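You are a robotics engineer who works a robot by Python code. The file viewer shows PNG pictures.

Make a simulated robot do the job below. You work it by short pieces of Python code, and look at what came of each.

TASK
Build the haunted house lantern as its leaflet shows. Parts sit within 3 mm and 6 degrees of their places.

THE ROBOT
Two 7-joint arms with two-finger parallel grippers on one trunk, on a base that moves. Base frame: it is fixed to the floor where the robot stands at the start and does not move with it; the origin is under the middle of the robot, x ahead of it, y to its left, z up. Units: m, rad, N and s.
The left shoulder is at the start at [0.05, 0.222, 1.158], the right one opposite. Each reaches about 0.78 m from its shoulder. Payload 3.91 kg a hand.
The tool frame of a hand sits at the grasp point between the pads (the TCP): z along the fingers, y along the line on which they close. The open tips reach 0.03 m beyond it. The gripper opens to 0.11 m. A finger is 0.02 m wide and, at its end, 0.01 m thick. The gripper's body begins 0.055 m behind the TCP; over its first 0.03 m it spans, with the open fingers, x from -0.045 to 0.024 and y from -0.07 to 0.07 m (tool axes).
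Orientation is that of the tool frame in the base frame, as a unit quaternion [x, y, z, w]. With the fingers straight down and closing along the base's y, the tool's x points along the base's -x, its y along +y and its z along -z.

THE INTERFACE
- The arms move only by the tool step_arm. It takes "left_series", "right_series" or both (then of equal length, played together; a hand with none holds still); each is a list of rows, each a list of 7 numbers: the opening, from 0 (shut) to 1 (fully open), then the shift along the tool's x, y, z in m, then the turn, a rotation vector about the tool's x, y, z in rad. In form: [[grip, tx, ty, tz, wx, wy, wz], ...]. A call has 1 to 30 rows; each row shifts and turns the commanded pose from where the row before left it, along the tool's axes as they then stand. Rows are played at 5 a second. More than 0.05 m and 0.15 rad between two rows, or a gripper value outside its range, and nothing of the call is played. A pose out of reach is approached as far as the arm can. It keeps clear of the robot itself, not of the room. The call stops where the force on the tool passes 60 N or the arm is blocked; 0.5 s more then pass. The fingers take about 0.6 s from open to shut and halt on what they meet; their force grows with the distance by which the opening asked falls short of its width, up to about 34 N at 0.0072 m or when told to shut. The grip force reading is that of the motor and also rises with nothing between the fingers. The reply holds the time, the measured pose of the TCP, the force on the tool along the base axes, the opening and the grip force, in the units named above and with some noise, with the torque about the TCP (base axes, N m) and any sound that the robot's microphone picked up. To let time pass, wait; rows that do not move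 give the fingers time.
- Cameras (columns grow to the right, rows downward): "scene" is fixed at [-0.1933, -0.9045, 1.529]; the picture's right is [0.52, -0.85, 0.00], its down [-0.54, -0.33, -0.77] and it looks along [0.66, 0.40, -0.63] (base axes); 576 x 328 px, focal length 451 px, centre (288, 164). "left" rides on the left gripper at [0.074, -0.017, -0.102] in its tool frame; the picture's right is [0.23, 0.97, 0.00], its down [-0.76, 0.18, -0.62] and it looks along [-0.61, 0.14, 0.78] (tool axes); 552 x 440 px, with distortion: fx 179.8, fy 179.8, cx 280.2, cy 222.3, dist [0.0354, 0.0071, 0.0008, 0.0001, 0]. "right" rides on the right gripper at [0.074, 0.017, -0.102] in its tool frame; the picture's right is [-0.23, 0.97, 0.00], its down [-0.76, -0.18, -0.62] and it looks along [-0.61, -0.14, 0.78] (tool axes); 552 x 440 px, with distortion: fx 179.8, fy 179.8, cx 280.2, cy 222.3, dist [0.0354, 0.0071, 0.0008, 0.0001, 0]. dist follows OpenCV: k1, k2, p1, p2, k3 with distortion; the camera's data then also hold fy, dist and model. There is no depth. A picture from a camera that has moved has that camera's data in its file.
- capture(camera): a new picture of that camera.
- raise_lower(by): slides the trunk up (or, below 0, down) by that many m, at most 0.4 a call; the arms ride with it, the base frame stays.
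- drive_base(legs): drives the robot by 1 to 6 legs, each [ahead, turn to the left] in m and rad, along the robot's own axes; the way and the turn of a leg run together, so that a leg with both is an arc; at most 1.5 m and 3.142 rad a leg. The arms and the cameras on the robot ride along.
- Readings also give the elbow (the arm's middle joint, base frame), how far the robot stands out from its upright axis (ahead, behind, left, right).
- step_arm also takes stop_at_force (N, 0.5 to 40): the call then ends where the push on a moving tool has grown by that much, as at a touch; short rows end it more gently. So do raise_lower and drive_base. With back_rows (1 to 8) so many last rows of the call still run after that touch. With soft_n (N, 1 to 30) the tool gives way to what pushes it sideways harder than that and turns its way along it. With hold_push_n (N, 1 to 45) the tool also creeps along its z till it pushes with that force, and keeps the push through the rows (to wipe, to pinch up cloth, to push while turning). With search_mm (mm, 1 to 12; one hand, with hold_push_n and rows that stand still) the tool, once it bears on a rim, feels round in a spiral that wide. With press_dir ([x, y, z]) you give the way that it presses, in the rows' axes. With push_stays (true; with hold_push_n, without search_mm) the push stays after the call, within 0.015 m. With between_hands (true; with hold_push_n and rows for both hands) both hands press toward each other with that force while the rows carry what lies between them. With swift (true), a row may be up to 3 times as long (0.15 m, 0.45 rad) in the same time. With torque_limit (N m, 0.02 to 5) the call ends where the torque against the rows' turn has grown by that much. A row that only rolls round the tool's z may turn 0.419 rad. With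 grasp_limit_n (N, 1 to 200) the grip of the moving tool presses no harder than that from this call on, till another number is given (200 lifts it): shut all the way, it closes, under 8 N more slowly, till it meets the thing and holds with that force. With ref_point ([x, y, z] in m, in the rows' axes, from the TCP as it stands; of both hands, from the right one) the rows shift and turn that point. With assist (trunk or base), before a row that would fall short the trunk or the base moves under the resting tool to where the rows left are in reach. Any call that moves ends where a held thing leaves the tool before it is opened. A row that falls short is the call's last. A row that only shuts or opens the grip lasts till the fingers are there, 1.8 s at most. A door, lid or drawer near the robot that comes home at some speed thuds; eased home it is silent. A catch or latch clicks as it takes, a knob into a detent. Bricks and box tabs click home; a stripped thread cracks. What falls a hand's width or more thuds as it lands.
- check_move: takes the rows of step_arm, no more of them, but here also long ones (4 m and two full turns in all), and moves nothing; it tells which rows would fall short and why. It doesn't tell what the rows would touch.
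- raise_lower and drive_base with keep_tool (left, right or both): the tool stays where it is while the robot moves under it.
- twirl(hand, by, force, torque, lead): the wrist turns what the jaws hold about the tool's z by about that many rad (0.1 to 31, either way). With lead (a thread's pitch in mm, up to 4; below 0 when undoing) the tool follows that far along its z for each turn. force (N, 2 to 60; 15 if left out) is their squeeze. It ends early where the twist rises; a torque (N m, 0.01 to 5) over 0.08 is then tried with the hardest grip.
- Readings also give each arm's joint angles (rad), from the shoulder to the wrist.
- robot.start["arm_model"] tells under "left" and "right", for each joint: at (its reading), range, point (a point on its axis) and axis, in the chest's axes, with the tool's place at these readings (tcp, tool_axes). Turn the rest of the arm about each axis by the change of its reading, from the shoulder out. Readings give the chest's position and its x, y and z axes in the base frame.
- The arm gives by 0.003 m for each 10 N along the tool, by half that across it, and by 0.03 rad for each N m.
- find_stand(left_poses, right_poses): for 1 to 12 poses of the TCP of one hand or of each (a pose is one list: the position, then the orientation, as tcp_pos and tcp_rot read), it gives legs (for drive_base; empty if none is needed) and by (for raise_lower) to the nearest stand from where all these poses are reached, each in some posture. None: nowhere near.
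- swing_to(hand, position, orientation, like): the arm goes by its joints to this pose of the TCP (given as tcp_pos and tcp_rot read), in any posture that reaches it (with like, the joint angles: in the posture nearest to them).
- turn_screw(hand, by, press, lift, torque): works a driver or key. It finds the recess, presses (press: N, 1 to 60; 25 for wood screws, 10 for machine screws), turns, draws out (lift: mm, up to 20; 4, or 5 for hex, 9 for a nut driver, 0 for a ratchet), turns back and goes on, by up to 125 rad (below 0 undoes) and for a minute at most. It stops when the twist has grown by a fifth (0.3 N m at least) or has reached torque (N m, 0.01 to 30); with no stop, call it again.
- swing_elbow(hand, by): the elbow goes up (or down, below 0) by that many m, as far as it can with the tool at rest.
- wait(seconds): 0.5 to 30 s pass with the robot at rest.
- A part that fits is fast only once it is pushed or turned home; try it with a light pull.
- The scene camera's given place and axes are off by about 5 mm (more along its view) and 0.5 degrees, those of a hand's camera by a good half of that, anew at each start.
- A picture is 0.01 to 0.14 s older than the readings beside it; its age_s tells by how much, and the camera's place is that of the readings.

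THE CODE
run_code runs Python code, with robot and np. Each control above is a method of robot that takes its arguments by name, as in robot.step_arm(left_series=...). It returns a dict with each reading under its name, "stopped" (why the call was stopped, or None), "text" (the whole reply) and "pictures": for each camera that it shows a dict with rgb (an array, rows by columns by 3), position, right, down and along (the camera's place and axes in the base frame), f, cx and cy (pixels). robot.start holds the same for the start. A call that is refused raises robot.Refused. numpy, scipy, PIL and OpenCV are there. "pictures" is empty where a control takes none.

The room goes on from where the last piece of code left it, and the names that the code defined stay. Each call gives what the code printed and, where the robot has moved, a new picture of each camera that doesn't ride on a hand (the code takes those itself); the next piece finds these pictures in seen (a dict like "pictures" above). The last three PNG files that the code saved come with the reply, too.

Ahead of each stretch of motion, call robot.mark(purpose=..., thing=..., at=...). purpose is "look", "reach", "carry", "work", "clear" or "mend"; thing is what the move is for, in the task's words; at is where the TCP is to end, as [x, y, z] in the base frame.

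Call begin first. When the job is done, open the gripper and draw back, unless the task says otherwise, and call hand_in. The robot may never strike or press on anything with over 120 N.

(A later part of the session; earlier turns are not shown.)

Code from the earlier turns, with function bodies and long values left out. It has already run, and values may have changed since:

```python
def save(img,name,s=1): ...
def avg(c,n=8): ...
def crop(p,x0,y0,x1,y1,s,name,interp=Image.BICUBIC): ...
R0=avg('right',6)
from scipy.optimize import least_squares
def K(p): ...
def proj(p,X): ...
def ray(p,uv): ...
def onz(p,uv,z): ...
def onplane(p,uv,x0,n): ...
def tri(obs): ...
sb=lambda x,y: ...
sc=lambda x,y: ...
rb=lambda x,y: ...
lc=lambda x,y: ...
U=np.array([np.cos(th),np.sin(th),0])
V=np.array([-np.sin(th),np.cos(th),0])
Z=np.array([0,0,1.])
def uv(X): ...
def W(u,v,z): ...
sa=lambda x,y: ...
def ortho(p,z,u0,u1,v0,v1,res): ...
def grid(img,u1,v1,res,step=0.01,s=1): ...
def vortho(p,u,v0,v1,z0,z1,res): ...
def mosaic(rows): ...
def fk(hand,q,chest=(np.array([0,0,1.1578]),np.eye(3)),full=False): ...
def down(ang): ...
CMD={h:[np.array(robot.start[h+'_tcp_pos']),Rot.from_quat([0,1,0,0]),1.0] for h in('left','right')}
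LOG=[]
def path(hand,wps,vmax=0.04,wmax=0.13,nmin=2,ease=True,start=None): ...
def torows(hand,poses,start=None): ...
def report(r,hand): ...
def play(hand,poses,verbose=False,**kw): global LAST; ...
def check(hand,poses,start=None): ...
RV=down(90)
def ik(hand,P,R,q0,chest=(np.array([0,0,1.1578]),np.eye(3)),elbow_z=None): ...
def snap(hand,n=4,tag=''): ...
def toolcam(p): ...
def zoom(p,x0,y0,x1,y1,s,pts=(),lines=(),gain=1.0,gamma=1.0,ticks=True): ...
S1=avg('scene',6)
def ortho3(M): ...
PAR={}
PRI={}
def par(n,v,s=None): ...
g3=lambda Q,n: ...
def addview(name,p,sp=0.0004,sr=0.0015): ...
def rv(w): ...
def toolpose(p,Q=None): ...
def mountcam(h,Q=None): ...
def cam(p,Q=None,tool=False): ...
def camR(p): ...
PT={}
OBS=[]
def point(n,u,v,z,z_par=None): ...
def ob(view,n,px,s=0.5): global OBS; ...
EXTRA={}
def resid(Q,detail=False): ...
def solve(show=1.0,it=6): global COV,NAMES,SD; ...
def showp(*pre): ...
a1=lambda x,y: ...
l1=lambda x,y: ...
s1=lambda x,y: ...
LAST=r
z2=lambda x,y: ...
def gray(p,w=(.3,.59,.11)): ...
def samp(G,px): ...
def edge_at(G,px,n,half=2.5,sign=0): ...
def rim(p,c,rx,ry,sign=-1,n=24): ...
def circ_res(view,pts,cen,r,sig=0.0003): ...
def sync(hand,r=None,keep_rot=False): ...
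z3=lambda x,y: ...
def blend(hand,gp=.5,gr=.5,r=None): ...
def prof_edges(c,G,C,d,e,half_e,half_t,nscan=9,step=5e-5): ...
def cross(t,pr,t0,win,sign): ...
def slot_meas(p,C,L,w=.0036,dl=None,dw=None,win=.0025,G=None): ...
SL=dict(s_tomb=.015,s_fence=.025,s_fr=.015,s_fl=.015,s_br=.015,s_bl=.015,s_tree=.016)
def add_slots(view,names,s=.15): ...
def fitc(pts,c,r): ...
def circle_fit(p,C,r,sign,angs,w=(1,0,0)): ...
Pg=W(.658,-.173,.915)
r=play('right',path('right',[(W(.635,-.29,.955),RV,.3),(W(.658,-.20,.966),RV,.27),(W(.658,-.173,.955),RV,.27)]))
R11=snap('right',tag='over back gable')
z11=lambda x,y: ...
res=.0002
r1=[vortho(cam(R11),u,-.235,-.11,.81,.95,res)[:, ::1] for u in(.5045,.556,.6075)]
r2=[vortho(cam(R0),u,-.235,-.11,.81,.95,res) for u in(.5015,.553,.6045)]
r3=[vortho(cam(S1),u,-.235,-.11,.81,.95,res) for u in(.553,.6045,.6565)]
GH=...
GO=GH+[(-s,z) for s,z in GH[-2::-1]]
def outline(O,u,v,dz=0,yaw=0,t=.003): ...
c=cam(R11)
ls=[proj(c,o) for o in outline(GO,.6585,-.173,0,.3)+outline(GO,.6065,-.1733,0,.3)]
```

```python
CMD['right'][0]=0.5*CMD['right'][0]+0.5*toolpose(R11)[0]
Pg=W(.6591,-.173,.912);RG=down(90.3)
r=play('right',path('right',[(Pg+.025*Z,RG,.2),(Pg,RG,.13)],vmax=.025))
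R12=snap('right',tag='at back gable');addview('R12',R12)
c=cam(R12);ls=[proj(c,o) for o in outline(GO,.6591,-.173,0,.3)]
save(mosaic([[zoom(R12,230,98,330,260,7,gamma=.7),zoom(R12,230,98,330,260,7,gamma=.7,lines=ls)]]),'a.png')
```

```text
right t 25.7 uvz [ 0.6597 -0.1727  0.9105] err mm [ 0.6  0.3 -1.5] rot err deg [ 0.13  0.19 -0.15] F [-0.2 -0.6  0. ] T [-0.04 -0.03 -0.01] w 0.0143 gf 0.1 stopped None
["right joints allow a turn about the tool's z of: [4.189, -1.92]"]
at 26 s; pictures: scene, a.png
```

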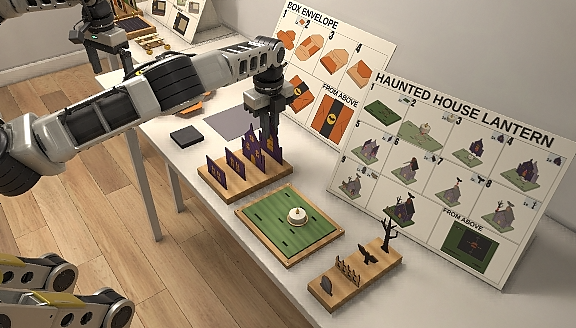

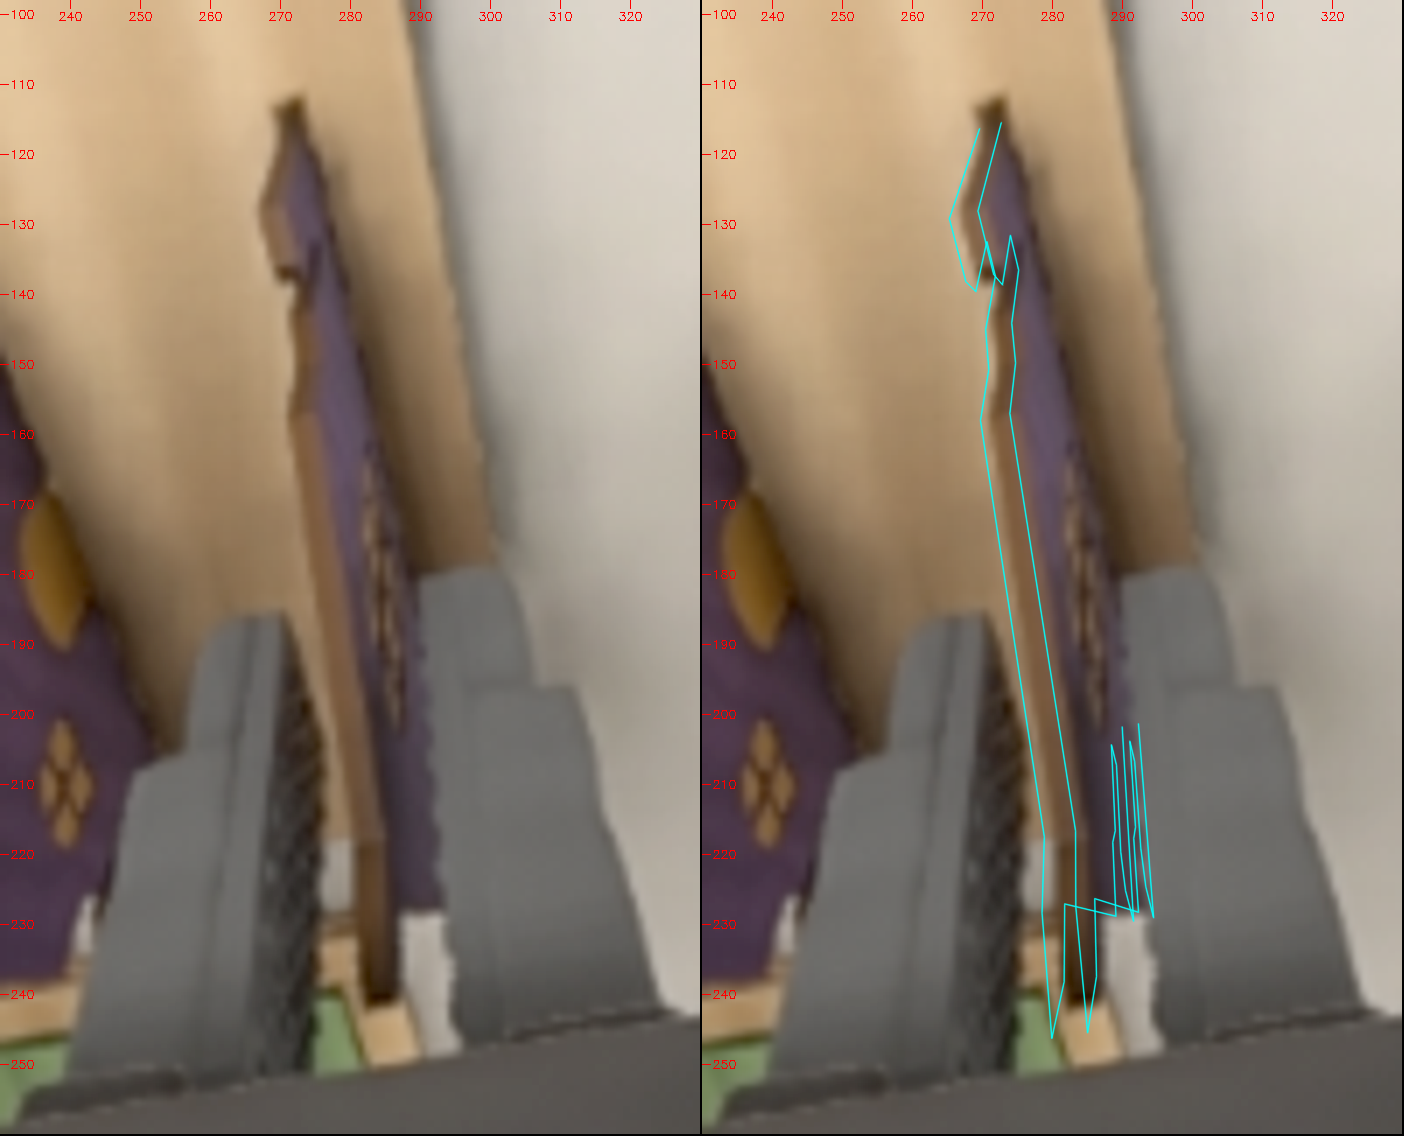

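```python
r=play('right',[(Pg,RG,0.)],grasp_limit_n=200)
R13=snap('right',tag='gripped back gable');addview('R13',R13)
robot.mark(purpose='carry',thing='back wall',at=list(map(float,W(.607,-.3875,.915))))
if 0.0005<r['right_gripper_width']<0.005 or r['right_grip_force']>20:
    r=play('right',path('right',[(Pg+.04*Z,RG)],vmax=.012))
R14=snap('right',tag='lifted back gable');addview('R14',R14)
save(mosaic([[zoom(R13,240,98,320,260,8,gamma=.7),zoom(R14,240,98,320,260,8,gamma=.7)]]),'a.png')
S3=avg('scene',4);S3['hand']='scene';save(vortho(cam(S3),.6576,-.24,-.11,.81,.99,.0002),'b.png')
```

```text
right t 26.3 uvz [ 0.6598 -0.1728  0.911 ] err mm [ 0.7  0.2 -1. ] rot err deg [ 0.06  0.09 -0.15] F [ 0.2  0.7 -0.2] T [ 0.01 -0.04 -0.01] w 0.0026 gf 33.6 stopped None
["right joints allow a turn about the tool's z of: [4.189, -1.92]"]
right t 27.8 uvz [ 0.659  -0.1723  0.9528] err mm [-0.1  0.7  0.8] rot err deg [ 0.13  0.19 -0.15] F [ 0.4 -0.1  0. ] T [-0.01 -0.    0.01] w 0.0023 gf 33.6 stopped None
["right joints allow a turn about the tool's z of: [4.189, -1.92]"]
at 28 s; pictures: scene, a.png, b.png
```

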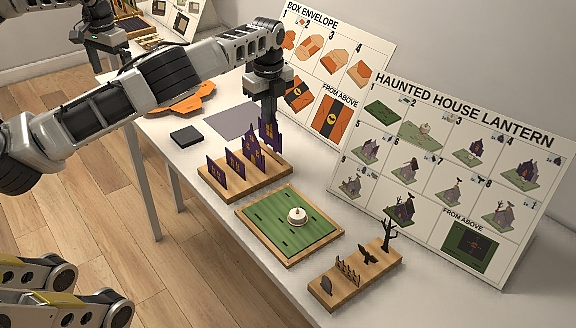

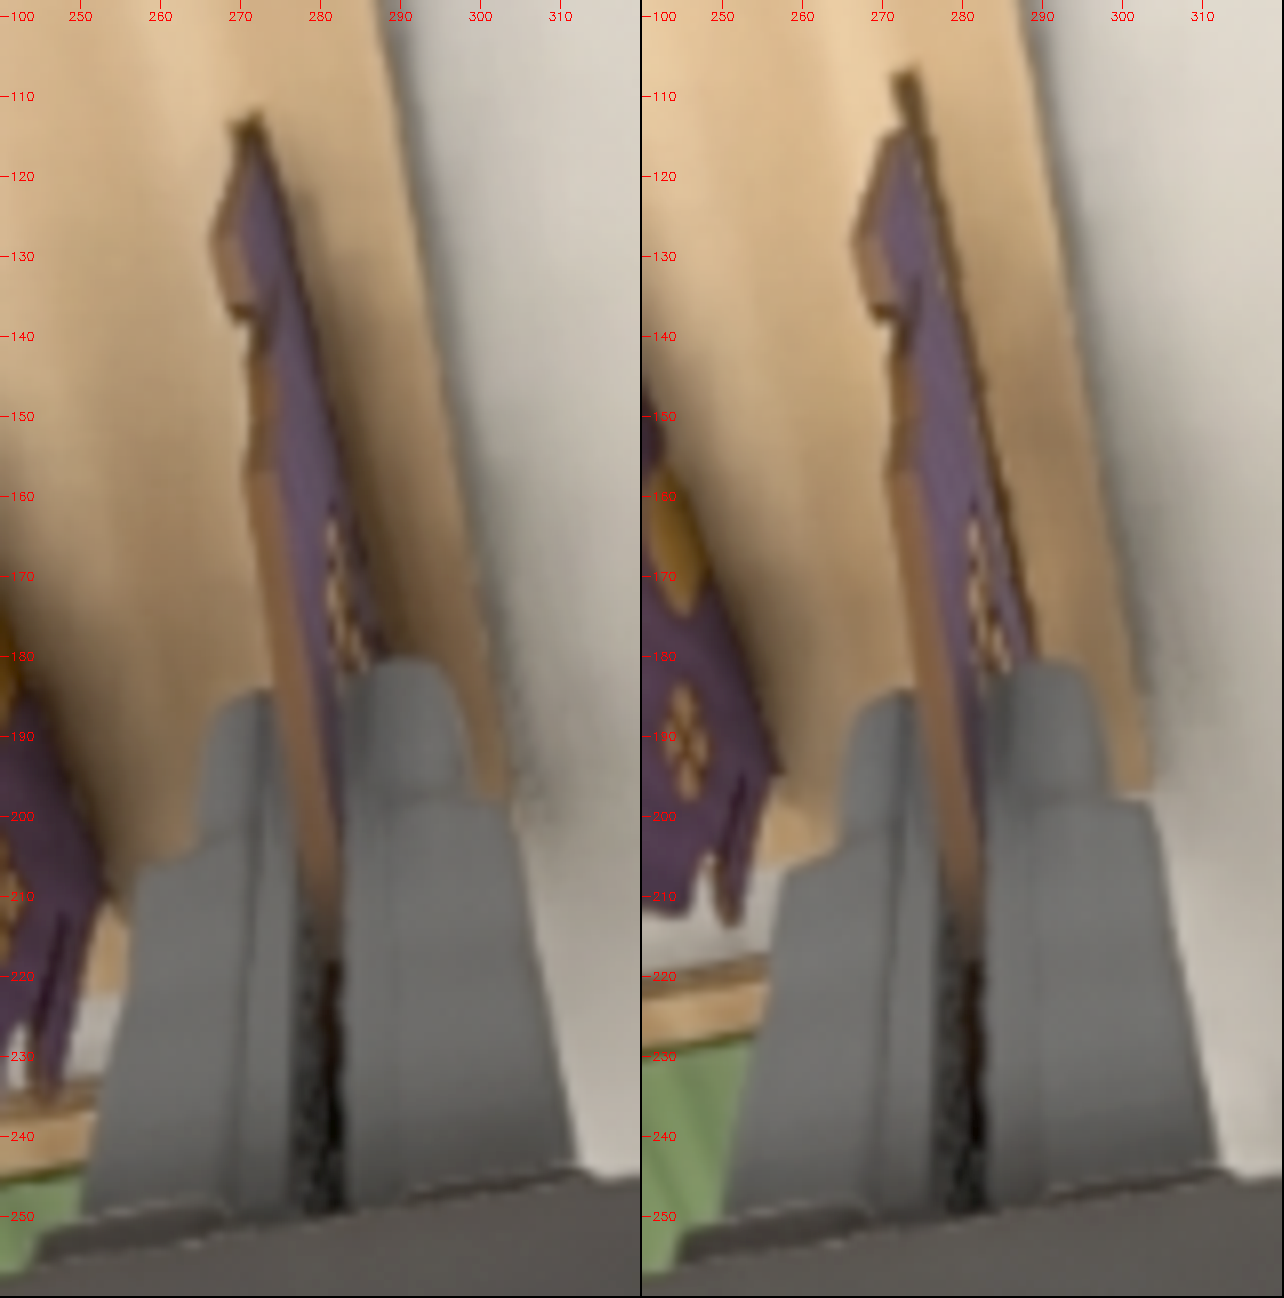

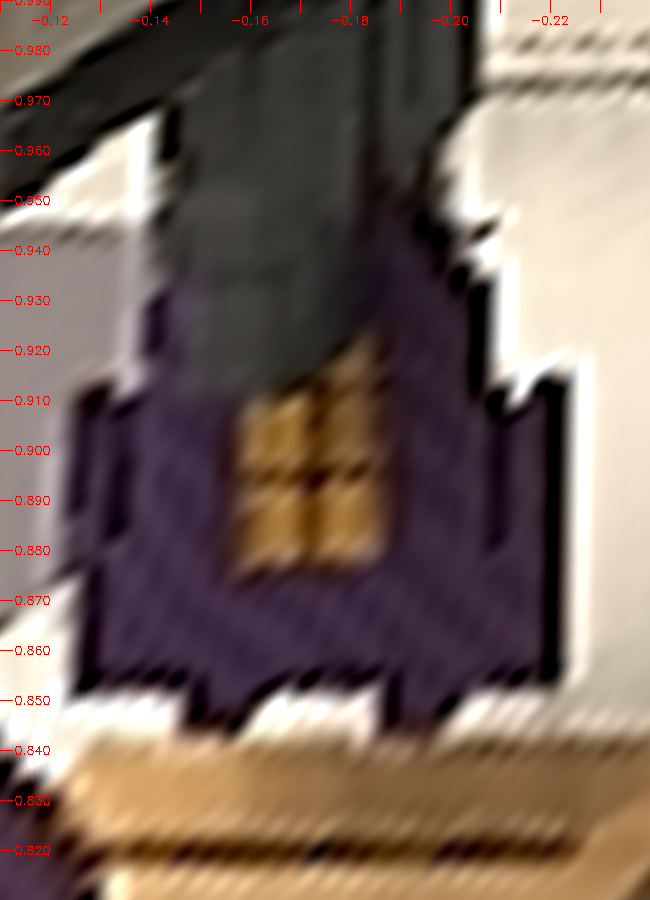

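```python
par('hu',.5767);par('hv',-.3873);par('hyaw',0,.02);par('hdu',.030,.0003);par('hdv',.020,.0002)
def HF(Q,du,dv,z):
    a=Q['hyaw'];return W(Q['hu']+du*np.cos(a)-dv*np.sin(a),Q['hv']+du*np.sin(a)+dv*np.cos(a),z)
for n,a,b in(('s_fl',-1,1),('s_fr',-1,-1),('s_bl',1,1),('s_br',1,-1)):
    PT[n]=lambda Q,a=a,b=b:HF(Q,a*Q['hdu'],b*Q['hdv'],Q['z_base'])
    for k in('.u','.v'):PAR.pop(n+k,None)
for n,du,dv in(('s_tree',.030,.075),('s_fence',-.0635,.058),('s_tomb',-.0635,-.038)):
    par(n+'.du',du);par(n+'.dv',dv);PT[n]=lambda Q,n=n:HF(Q,Q[n+'.du'],Q[n+'.dv'],Q['z_base'])
    for k in('.u','.v'):PAR.pop(n+k,None)
EXTRA['line']=lambda Q:[(Q['s_tree.du']-Q['hdu'])/.0003,(Q['s_fence.du']-Q['s_tomb.du'])/.0003]
for v,px in(('R12',(230+290/7,98+97/7)),('R13',(240+245/8,98+114/8)),('R14',(240+263/8,98+70/8))):ob(v,'e4',px)
solve();showp('right','z_','h','s_')
Ps=W(PAR['hu']+.030,PAR['hv'],.931);RH=down(90+np.degrees(PAR['hyaw']))
r=play('right',path('right',[(W(.654,-.27,.956),RH),(W(.616,-.372,.948),RH),(Ps,RH)],vmax=.035))
R15=snap('right',tag='back gable over slots');addview('R15',R15)
save(zoom(R15,190,50,350,230,9,gamma=.7),'a.png')
```

```text
rms px 0.232 n 93
   R0 rk_nl [1.1  0.43]
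right_tx -1.31±0.39; right_rx -6.21±1.70; right_ty -1.40±0.32; right_ry -1.00±1.93; right_tz -0.60±0.68; right_rz -2.69±1.34; z_table 799.39±0.60; z_rack 818.32±0.69; z_base 814.44±0.76; z_box 811.81±1.27; hu 576.80±0.24; hv -386.90±0.34; hyaw 7.07±2.00; hdu 30.16±0.09; hdv 19.98±0.09; s_tree.du 30.14±0.14; s_tree.dv 74.96±0.21; s_fence.du -63.23±0.20; s_fence.dv 58.24±0.18; s_tomb.du -63.14±0.28; s_tomb.dv -37.89±0.37
right t 30.1 uvz [ 0.6067 -0.3882  0.9305] err mm [-0.1 -1.3 -0.5] rot err deg [-0.13 -0.19 -0.09] F [-0.5  0.4  0. ] T [-0.02  0.    0.  ] w 0.0023 gf 34.1 stopped None
["right joints allow a turn about the tool's z of: [4.538, -1.571]"]
at 30 s; pictures: scene, a.png
```

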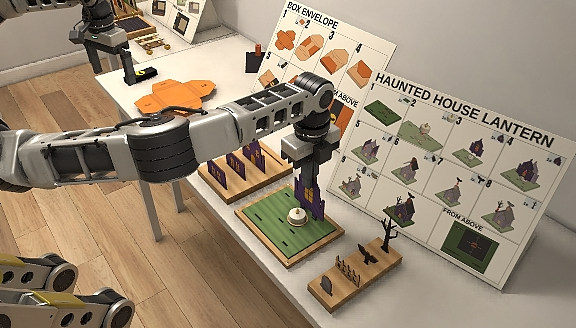

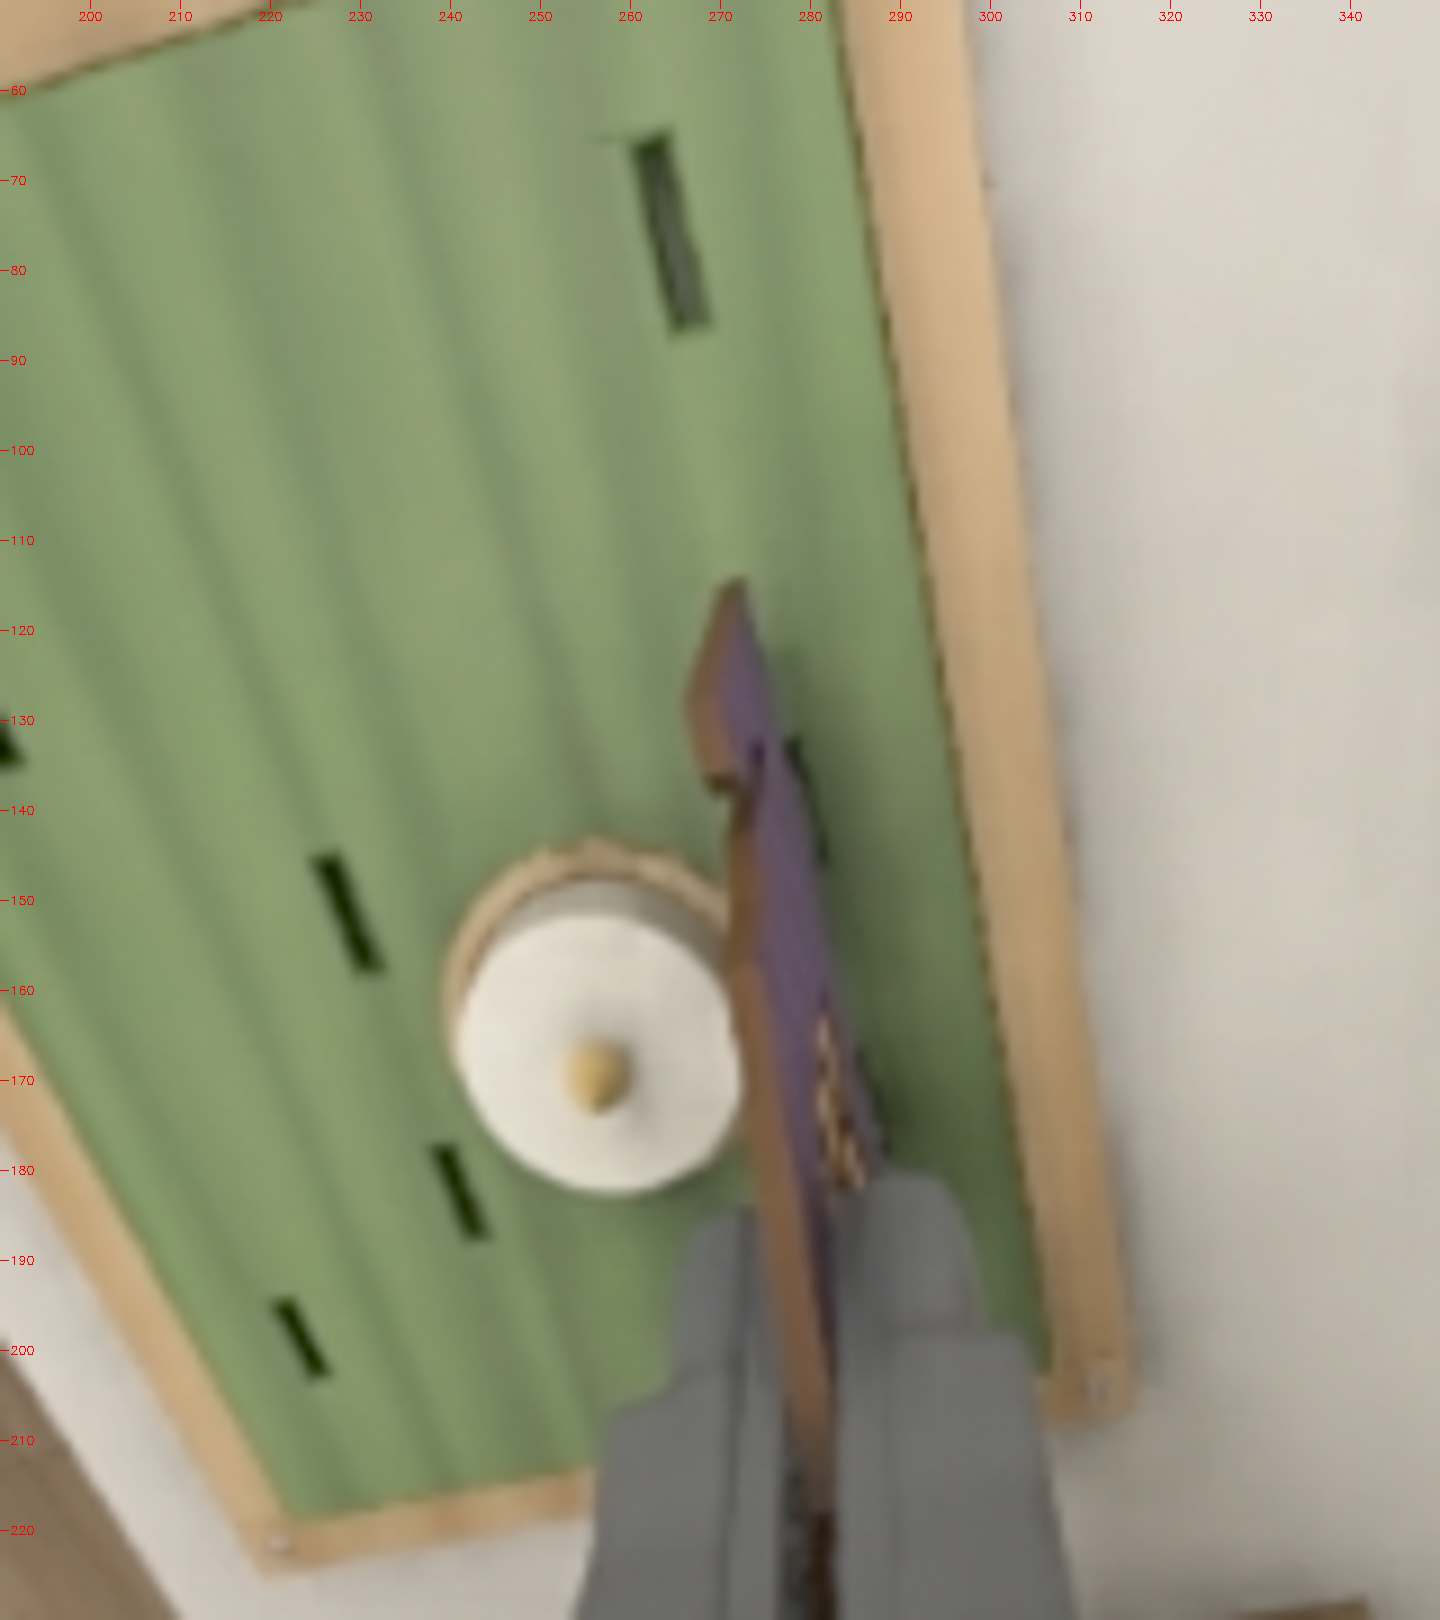

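```python
add_slots('R15',['s_fence','s_tree','s_fl','s_fr','s_tomb']);solve();showp('right','z_','h','R15')
def edge_pts(c,G,A,B,n=8,half=2.5,sign=0):
    X=np.linspace(A,B,n);px=proj(c,X);d=px[-1]-px[0];d/=np.linalg.norm(d);nn=np.array([d[1],-d[0]])
    return np.array([edge_at(G,q,nn,half,sign)[0] for q in px])
tc=cam(R15,tool=True);G=gray(R15,(0,1,0))
for q in edge_pts(tc,G,[.046,.0015,.100],[.031,.0015,.100],6):print('bottom edge',q,onz(tc,q,.100)*1e3)
for q in edge_pts(tc,G,[.048,-.0015,.09],[.048,-.0015,.045],6,1.8):print('near edge',q,onplane(tc,q,[.048,0,0],[1,0,0])*1e3)
for q in edge_pts(tc,G,[.030,-.0015,.022],[.008,-.0015,-.003],6,1.8):print('slope',q,onplane(tc,q,[.033,0,.025],[1,0,-1])*1e3)
print('corner',onz(tc,(190+735/9,50+577/9),.100)*1e3)
P_,R_=toolpose(R15);print('tool',uv(P_),'tab mid',uv(P_+R_@[0,0,.109]),'yaw',np.degrees(np.arctan2(-(R_[:,0]@U),R_[:,0]@V)),'slots mid',uv(HF(PAR,.030,0,0)),np.degrees(PAR['hyaw']))
S4=avg('scene',4);S4['hand']='scene';save(vortho(cam(S4),.6053,-.45,-.32,.80,.95,.0002),'b.png')
```

```text
R15 s_fence [ 513.0469 -330.0905  814.4368] w 3.62 l 25.24
R15 s_tree [ 606.3816 -312.4529  814.4368] w 4.44 l 15.17
R15 s_fl [ 546.3309 -367.9246  814.4368] w 3.69 l 15.01
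R15 s_fr [ 546.3873 -408.3064  814.4368] w 3.60 l 15.56
R15 s_tomb [ 513.5056 -426.2706  814.4368] w 3.34 l 14.44
rms px 0.229 n 98
   R0 rk_nl [1.14 0.46]
right_tx -1.46±0.39; right_rx -5.99±1.64; right_ty -1.43±0.32; right_ry -2.08±1.85; right_tz -0.72±0.68; right_rz -2.82±1.32; z_table 799.36±0.60; z_rack 818.29±0.69; z_base 814.36±0.76; z_box 811.87±1.27; hu 576.76±0.23; hv -387.09±0.32; hyaw 6.47±1.91; hdu 30.20±0.08; hdv 20.03±0.08; R15.tx 0.18±0.24; R15.rx 1.01±1.36; R15.ty 0.44±0.24; R15.ry -0.60±1.37; R15.tz -0.25±0.29; R15.rz -0.45±1.09
bottom edge [273.0646 116.1503] [ 46.0384   0.6424 100.    ]
bottom edge [273.9538 119.6178] [ 43.0318   0.7534 100.    ]
bottom edge [274.9811 122.9722] [ 40.0192   1.0244 100.    ]
bottom edge [275.8761 126.2761] [ 37.0122   1.1822 100.    ]
bottom edge [276.3105 129.6048] [ 34.0223   0.8821 100.    ]
bottom edge [275.2901 133.1805] [ 31.0821  -0.9358 100.    ]
near edge [269.628  116.0958] [48.     -1.7809 90.8502]
near edge [269.0493 117.7977] [48.     -1.8309 81.9572]
near edge [268.4928 119.6755] [48.     -1.8019 72.833 ]
near edge [267.8962 121.7342] [48.     -1.7599 63.6824]
near edge [267.0735 123.9458] [48.     -1.8782 54.9423]
near edge [266.3278 126.4374] [48.     -1.8471 45.8181]
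slope [270.9479 162.0344] [30.0314 -2.0406 22.0314]
slope [272.1583 170.8585] [25.4636 -2.184  17.4636]
slope [274.3157 179.6959] [20.8314 -1.6749 12.8314]
slope [274.3025 189.0272] [16.2354 -2.7132  8.2354]
slope [276.5306 198.1964] [11.54   -2.1944  3.54  ]
slope [277.0389 207.8126] [ 6.8525 -2.8951 -1.1475]
corner [ 47.9667  -0.2456 100.    ]
tool [ 0.6067 -0.3877  0.9303] tab mid [ 0.6071 -0.3878  0.8213] yaw 0.2846368638088115 slots mid [ 0.6068 -0.3869  0.    ] 0.37065021865687636
at 30 s; pictures: b.png
```

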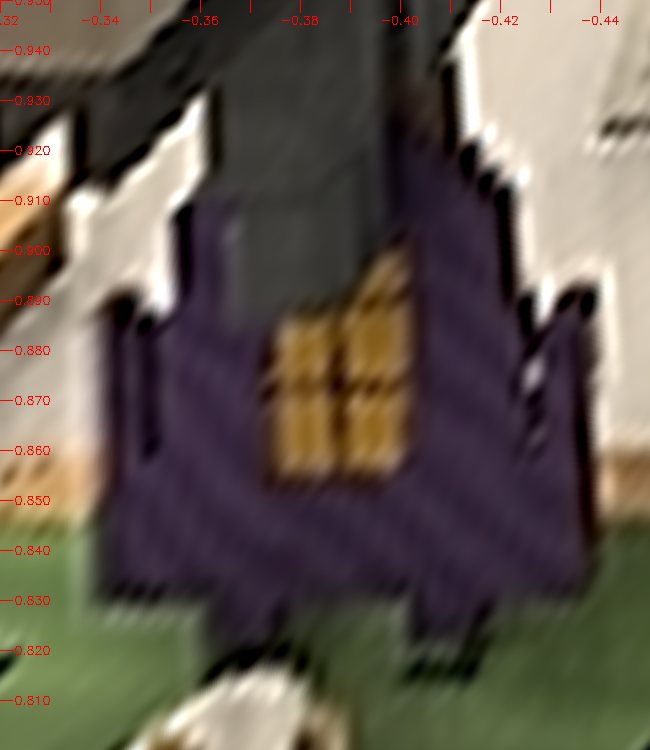

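```python
robot.mark(purpose='work',thing='back wall',at=list(map(float,W(.607,-.387,.9145))))
CMD['right'][0]=P_.copy()
p1=P_+W(.0003,.0009,0)
r=play('right',[(p1-.003*Z,RH,0.),(p1-.005*Z,RH,0.)]+[(p1-z*Z,RH,0.) for z in(.007,.009,.011,.013,.015,.017,.018)],stop_at_force=5,verbose=True)
R16=snap('right',tag='back gable down');addview('R16',R16)
save(zoom(R16,210,60,330,230,8,gamma=.7),'a.png')
S5=avg('scene',4);S5['hand']='scene';save(vortho(cam(S5),.6053,-.45,-.32,.80,.95,.0002),'b.png')
```

```text
right t 31.8 uvz [ 0.6063 -0.3852  0.9221] err mm [-0.7  1.6  9.8] rot err deg [-0.13 -0.19 -0.09] F [ 0.3 -1.7  1.2] T [-0.07 -0.02 -0.02] w 0.0023 gf 33.9 stopped stopped in row 6 (right hand): the force on the tool changed by as much as was asked; the commanded pose now lies on the row's line, as far along as the tool got
t: 31.8
left_tcp_pos: [0.4508, -0.0001, 1.0026]
left_tcp_rot: [-0.001, 1.0, -0.001, 0.001]
left_ft_force: [0.4, -0.1, -0.8]
left_ft_torque: [0.0, 0.01, 0.0]
left_gripper_width: 0.11
left_grip_force: 0.1
left_joint angles: [1.81, 0.194, -1.487, 1.393, -1.36, 1.738, -1.915]
left_elbow: [0.3372, 0.2623, 1.1404]
right_tcp_pos: [0.4229, -0.5806, 0.9221]
right_tcp_rot: [0.825, 0.565, 0.0, 0.002]
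right_ft_force: [-0.4, -1.7, 1.2]
right_ft_torque: [-0.07, 0.01, -0.02]
right_gripper_width: 0.0023
right_grip_force: 33.9
right_joint angles: [-0.819, 1.943, 0.593, 1.11, -1.23, 1.452, -1.435]
right_elbow: [0.1485, -0.4929, 1.1369]
right joints allow a turn about the tool's z of: [4.538, -1.571]
trunk travel left (down, up): [-0.311, 0.171]
robot x, y, heading: [0.0034, -0.0004, -0.001]
stands out: [0.496, 0.293, 0.32, 0.629]
chest position: [0.0004, -0.0005, 1.0704]
chest axes: [[1.0, 0.0, 0.0], [0.0, 1.0, 0.0], [0.0, 0.0, 1.0]]
stopped in row 6 (right hand): the force on the tool changed by as much as was asked; the commanded pose now lies on the row's line, as far along as the tool got
at 32 s; pictures: scene, a.png, b.png
```

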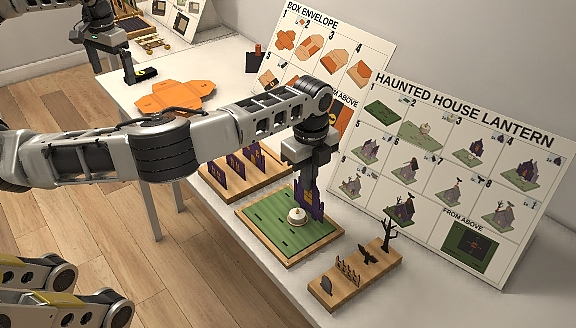

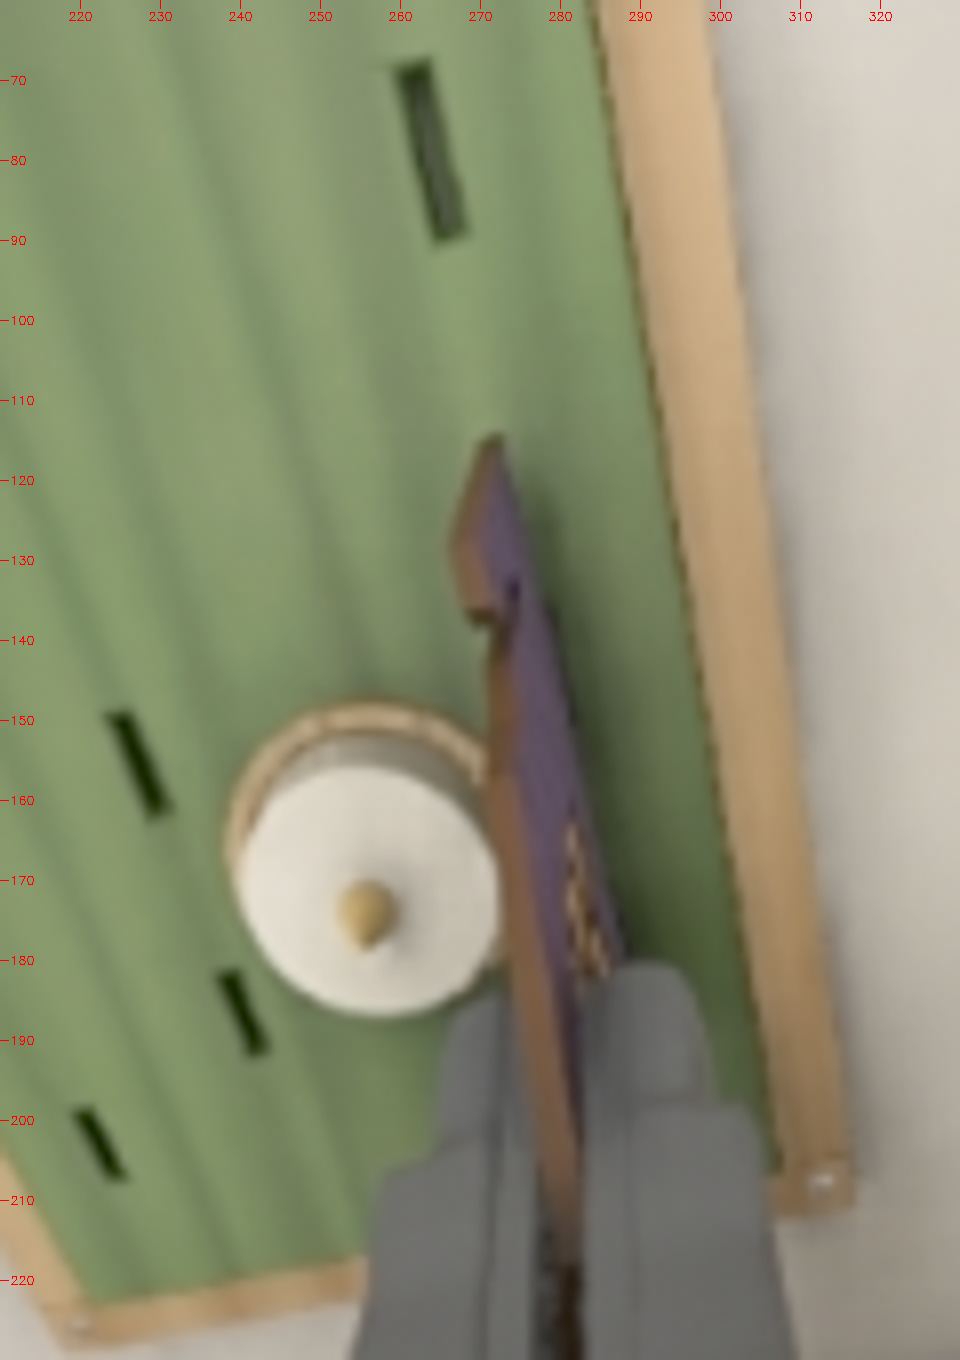

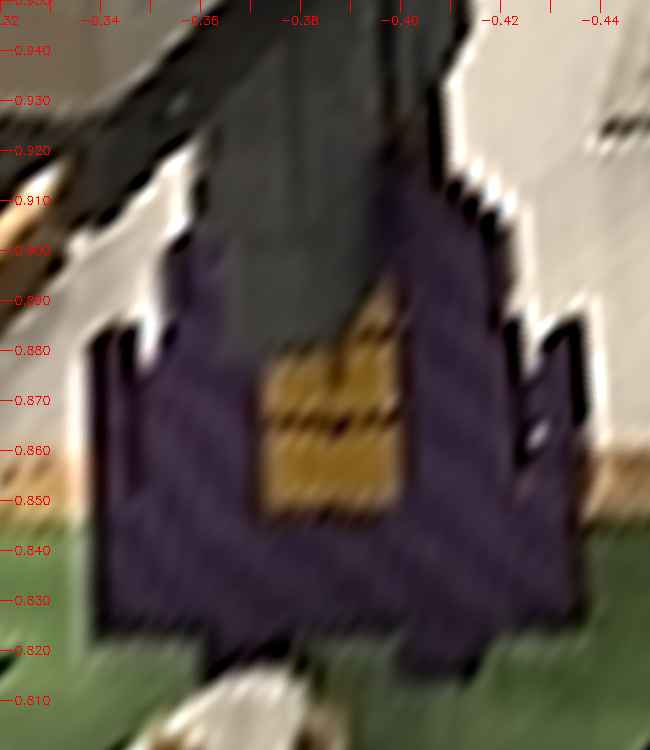

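```python
def loc(p,names,verbose=False):
    """localise a view against the base only (fast), keeping everything else fixed"""
    n=p['name'];keys=[n+'.'+k+a for k in'tr' for a in'xyz']
    for it in range(2):
        for s in names:
            C,ww,ll,px=slot_meas(p,PT[s](PAR),SL[s]);ob(n,s,px,.15)
            if verbose and it:print(s,uv(C-PT[s](PAR))*1e3,'w %.2f l %.2f'%(ww*1e3,ll*1e3))
        os_=[o for o in OBS if o[0]==n and not o[1].startswith('T:')];X=[PT[o[1]](PAR) for o in os_]
        def f(x):
            Q=dict(PAR);Q.update(zip(keys,x));e=(proj(cam(p,Q),X)-np.array([o[2] for o in os_]))/np.array([o[3] for o in os_])[:,None]
            return np.r_[e.ravel(),x/np.array([PRI[k][1] for k in keys])]
        s=least_squares(f,np.array([PAR[k] for k in keys]),x_scale=1e-3,loss='soft_l1',f_scale=2);PAR.update(zip(keys,s.x))
    print(n,'res px',np.round(s.fun[:-6]*.15,2),'dev mm',uv(s.x[:3])*1e3,'deg',np.degrees(uv(s.x[3:])).round(2))
    return toolpose(p)
def tohouse(X):
    d=uv(X)-[PAR['hu'],PAR['hv'],PAR['z_base']];a=PAR['hyaw']
    return np.array([d[0]*np.cos(a)+d[1]*np.sin(a),-d[0]*np.sin(a)+d[1]*np.cos(a),d[2]])*1e3
for p in(R15,R16):
    P_,R_=loc(p,['s_fence','s_tree','s_fl','s_fr','s_tomb'],p is R16)
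    print('tool',uv(P_),'tabs',tohouse(P_+R_@[.02,-.00045,.109]),tohouse(P_+R_@[-.02,-.00045,.109]))
```

```text
R15 res px [-0.12 -0.11 -0.03  0.08  0.03  0.07  0.1  -0.15  0.04 -0.02] dev mm [ 0.0058  0.4821 -0.2431] deg [ 0.06 -0.01 -0.02]
tool [ 0.6067 -0.3877  0.9303] tabs [29.8818 19.0877  6.87  ] [ 29.8227 -20.9123   6.9163]
s_fence [0.0781 0.0707 0.    ] w 3.53 l 24.81
s_tree [-0.1223 -0.0042  0.    ] w 4.35 l 15.50
s_fl [0.0419 0.2115 0.    ] w 3.77 l 14.69
s_fr [-0.0549 -0.1334  0.    ] w 3.53 l 15.27
s_tomb [ 0.029  -0.2212  0.    ] w 3.58 l 14.83
R16 res px [-0.03  0.09  0.13 -0.05  0.04  0.19  0.   -0.1  -0.09 -0.13] dev mm [ 0.6103 -0.4374 -0.0491] deg [-0.01 -0.05 -0.03]
tool [ 0.6069 -0.3856  0.9221] tabs [30.1525 20.9869 -1.3605] [ 30.0893 -19.0129  -1.2648]
at 32 s; pictures: none, as the robot has not moved
```

```python
CMD['right'][0]=P_.copy()
p1=P_+W(-.0001,-.001,0)
r=play('right',[(p1,RH,0.)]+[(p1-z*Z,RH,0.) for z in(.0015,.003,.0045,.006,.0075,.009,.010)],stop_at_force=8)
R17=snap('right',tag='back gable down 2');addview('R17',R17)
P_,R_=loc(R17,['s_fence','s_tree','s_fl','s_fr','s_tomb'])
print('tool',uv(P_),'tabs',tohouse(P_+R_@[.02,-.00045,.109]),tohouse(P_+R_@[-.02,-.00045,.109]))
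S5=avg('scene',4);S5['hand']='scene'
save(mosaic([[zoom(R17,230,80,320,230,5,gamma=.7),vortho(cam(S5),.6053,-.45,-.32,.80,.95,.0002)]]),'a.png')
```

```text
right t 33.6 uvz [ 0.6068 -0.3866  0.9152] err mm [0.  0.  3.1] rot err deg [ 0.16 -0.38 -0.25] F [-0.6 -1.2  4.8] T [ 0.04  0.01 -0.04] w 0.0023 gf 34.0 stopped None
["right joints allow a turn about the tool's z of: [4.538, -1.571]"]
R17 res px [-0.07 -0.09 -0.04  0.05  0.09  0.18  0.13  0.11 -0.08 -0.21] dev mm [-0.093  -0.5859  0.0809] deg [-0.02  0.   -0.01]
tool [ 0.6067 -0.3872  0.9153] tabs [30.316  19.9552 -8.0361] [ 30.1545 -20.0444  -8.1285]
at 34 s; pictures: scene, a.png
```

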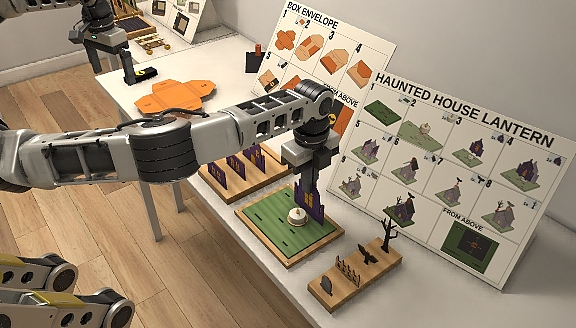

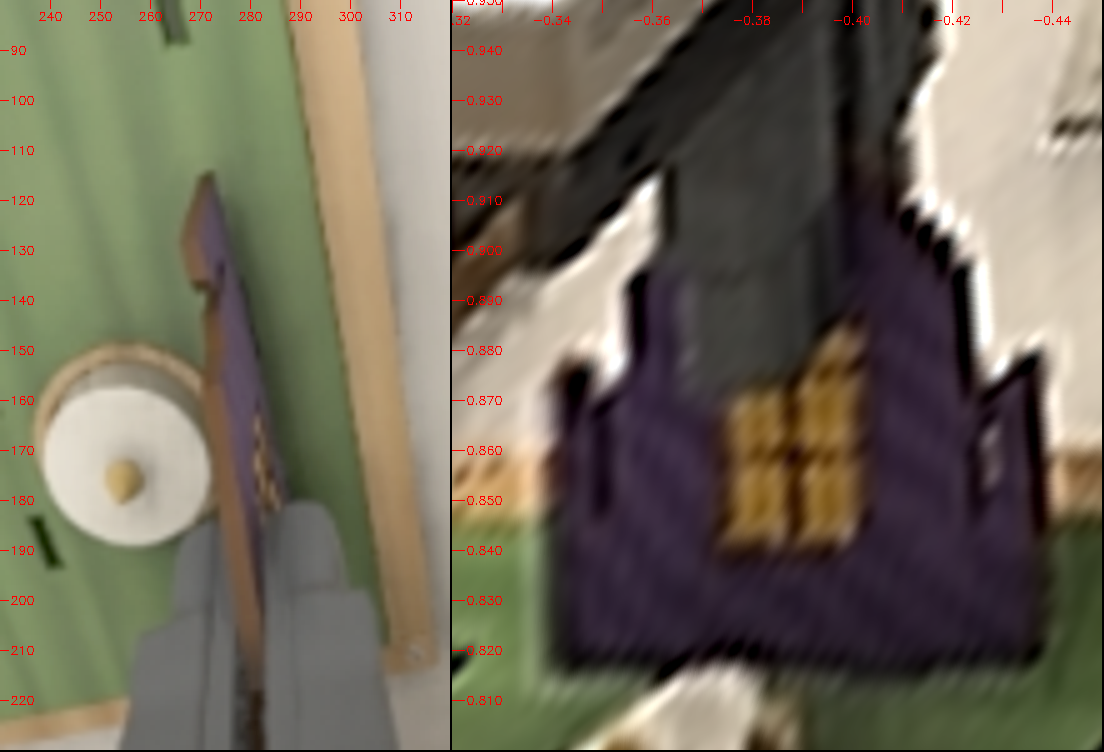

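```python
def press(hand,F,n=4,**kw):
    global LAST
    r=robot.step_arm(**{hand+'_series':[[CMD[hand][2],0,0,0,0,0,0]]*n},hold_push_n=F,**kw);LAST=r
    LOG.append((hand,None,{k:v for k,v in r.items() if k!='pictures'}));report(r,hand)
    print([l for l in r['text'].split('\n') if not any(l.startswith(k) for k in('t:','left_','right_','trunk travel','robot x','stands out','chest'))])
    return r
r=press('right',15)
R18=snap('right',tag='back gable pressed');addview('R18',R18)
P_,R_=loc(R18,['s_fence','s_tree','s_fl','s_fr','s_tomb'])
print('tool',uv(P_),'tabs',tohouse(P_+R_@[.02,-.00045,.109]),tohouse(P_+R_@[-.02,-.00045,.109]))
S6=avg('scene',4);S6['hand']='scene'
save(mosaic([[zoom(R18,230,80,320,230,5,gamma=.7),vortho(cam(S6),.6053,-.45,-.32,.80,.95,.0002)]]),'a.png')
```

```text
right t 34.6 uvz [ 0.6067 -0.3864  0.9152] err mm [-0.   0.2  3.1] rot err deg [ 0.09 -0.48 -0.25] F [-1.5 -4.3 14.8] T [ 0.05  0.16 -0.02] w 0.0023 gf 33.6 stopped None
["right joints allow a turn about the tool's z of: [4.538, -1.571]"]
R18 res px [-0.07 -0.06  0.01  0.06  0.04  0.1   0.1   0.17 -0.07 -0.29] dev mm [-0.0865 -0.4825  0.0607] deg [-0.02  0.   -0.04]
tool [ 0.6067 -0.3869  0.9153] tabs [30.4445 20.1336 -8.0761] [ 30.2656 -19.8659  -8.128 ]
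at 35 s; pictures: scene, a.png
```

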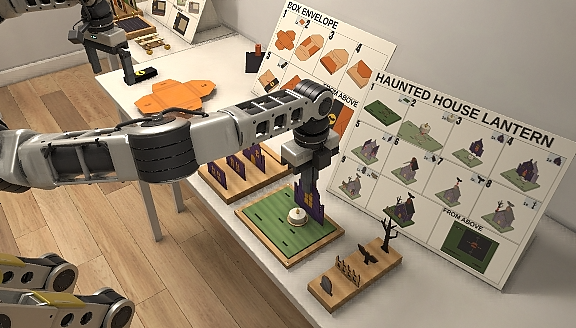

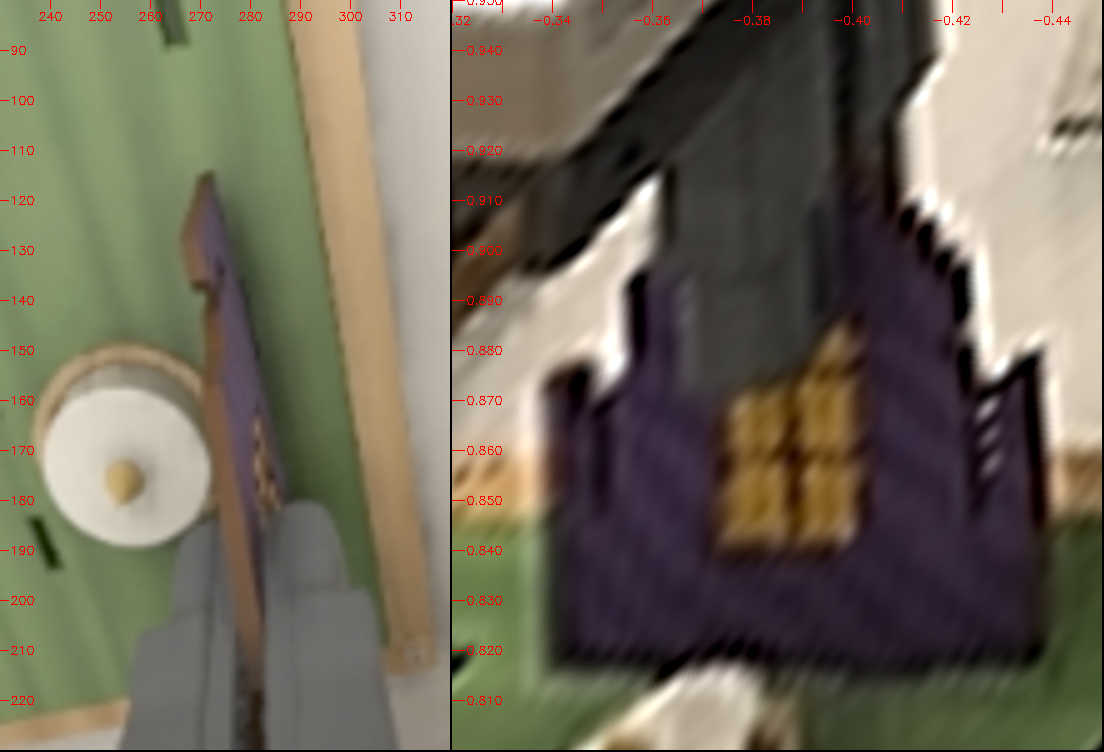

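```python
CMD['right'][0]=P_.copy()
robot.mark(purpose='clear',thing='back wall',at=list(map(float,W(.607,-.37,.965))))
p1=P_.copy()
r=play('right',[(p1,RH,.2)]+path('right',[(p1+.03*Z,RH,.22),(W(.607,-.37,.965),RH,.22)],start=(p1,RH,.2),vmax=.03))
R19=snap('right',tag='back gable released');addview('R19',R19)
P_,R_=loc(R19,['s_fence','s_tree','s_fl','s_fr','s_tomb'])
c=cam(R19);ls=[proj(c,o) for o in outline([(.048,.812)]+GO+[(-.048,.812)],PAR['hu']+.0302,PAR['hv']+.0002,.0035,np.degrees(PAR['hyaw']))]
save(mosaic([[zoom(R19,230,110,330,240,8,gamma=.7),zoom(R19,230,110,330,240,8,gamma=.7,lines=ls)]]),'a.png')
```

```text
right t 36.3 uvz [ 0.606  -0.37    0.9569] err mm [-1.   0.  -8.1] rot err deg [ 0.09 -0.48 -0.25] F [-0.9 -0.  -0.1] T [-0.01  0.03  0.  ] w 0.0247 gf 0.1 stopped None
["right joints allow a turn about the tool's z of: [4.538, -1.571]"]
R19 res px [-0.14 -0.05  0.07  0.07  0.06 -0.07  0.1   0.03 -0.04  0.01] dev mm [0.272  0.0091 0.0914] deg [ 0.   -0.02 -0.04]
at 36 s; pictures: scene, a.png
```

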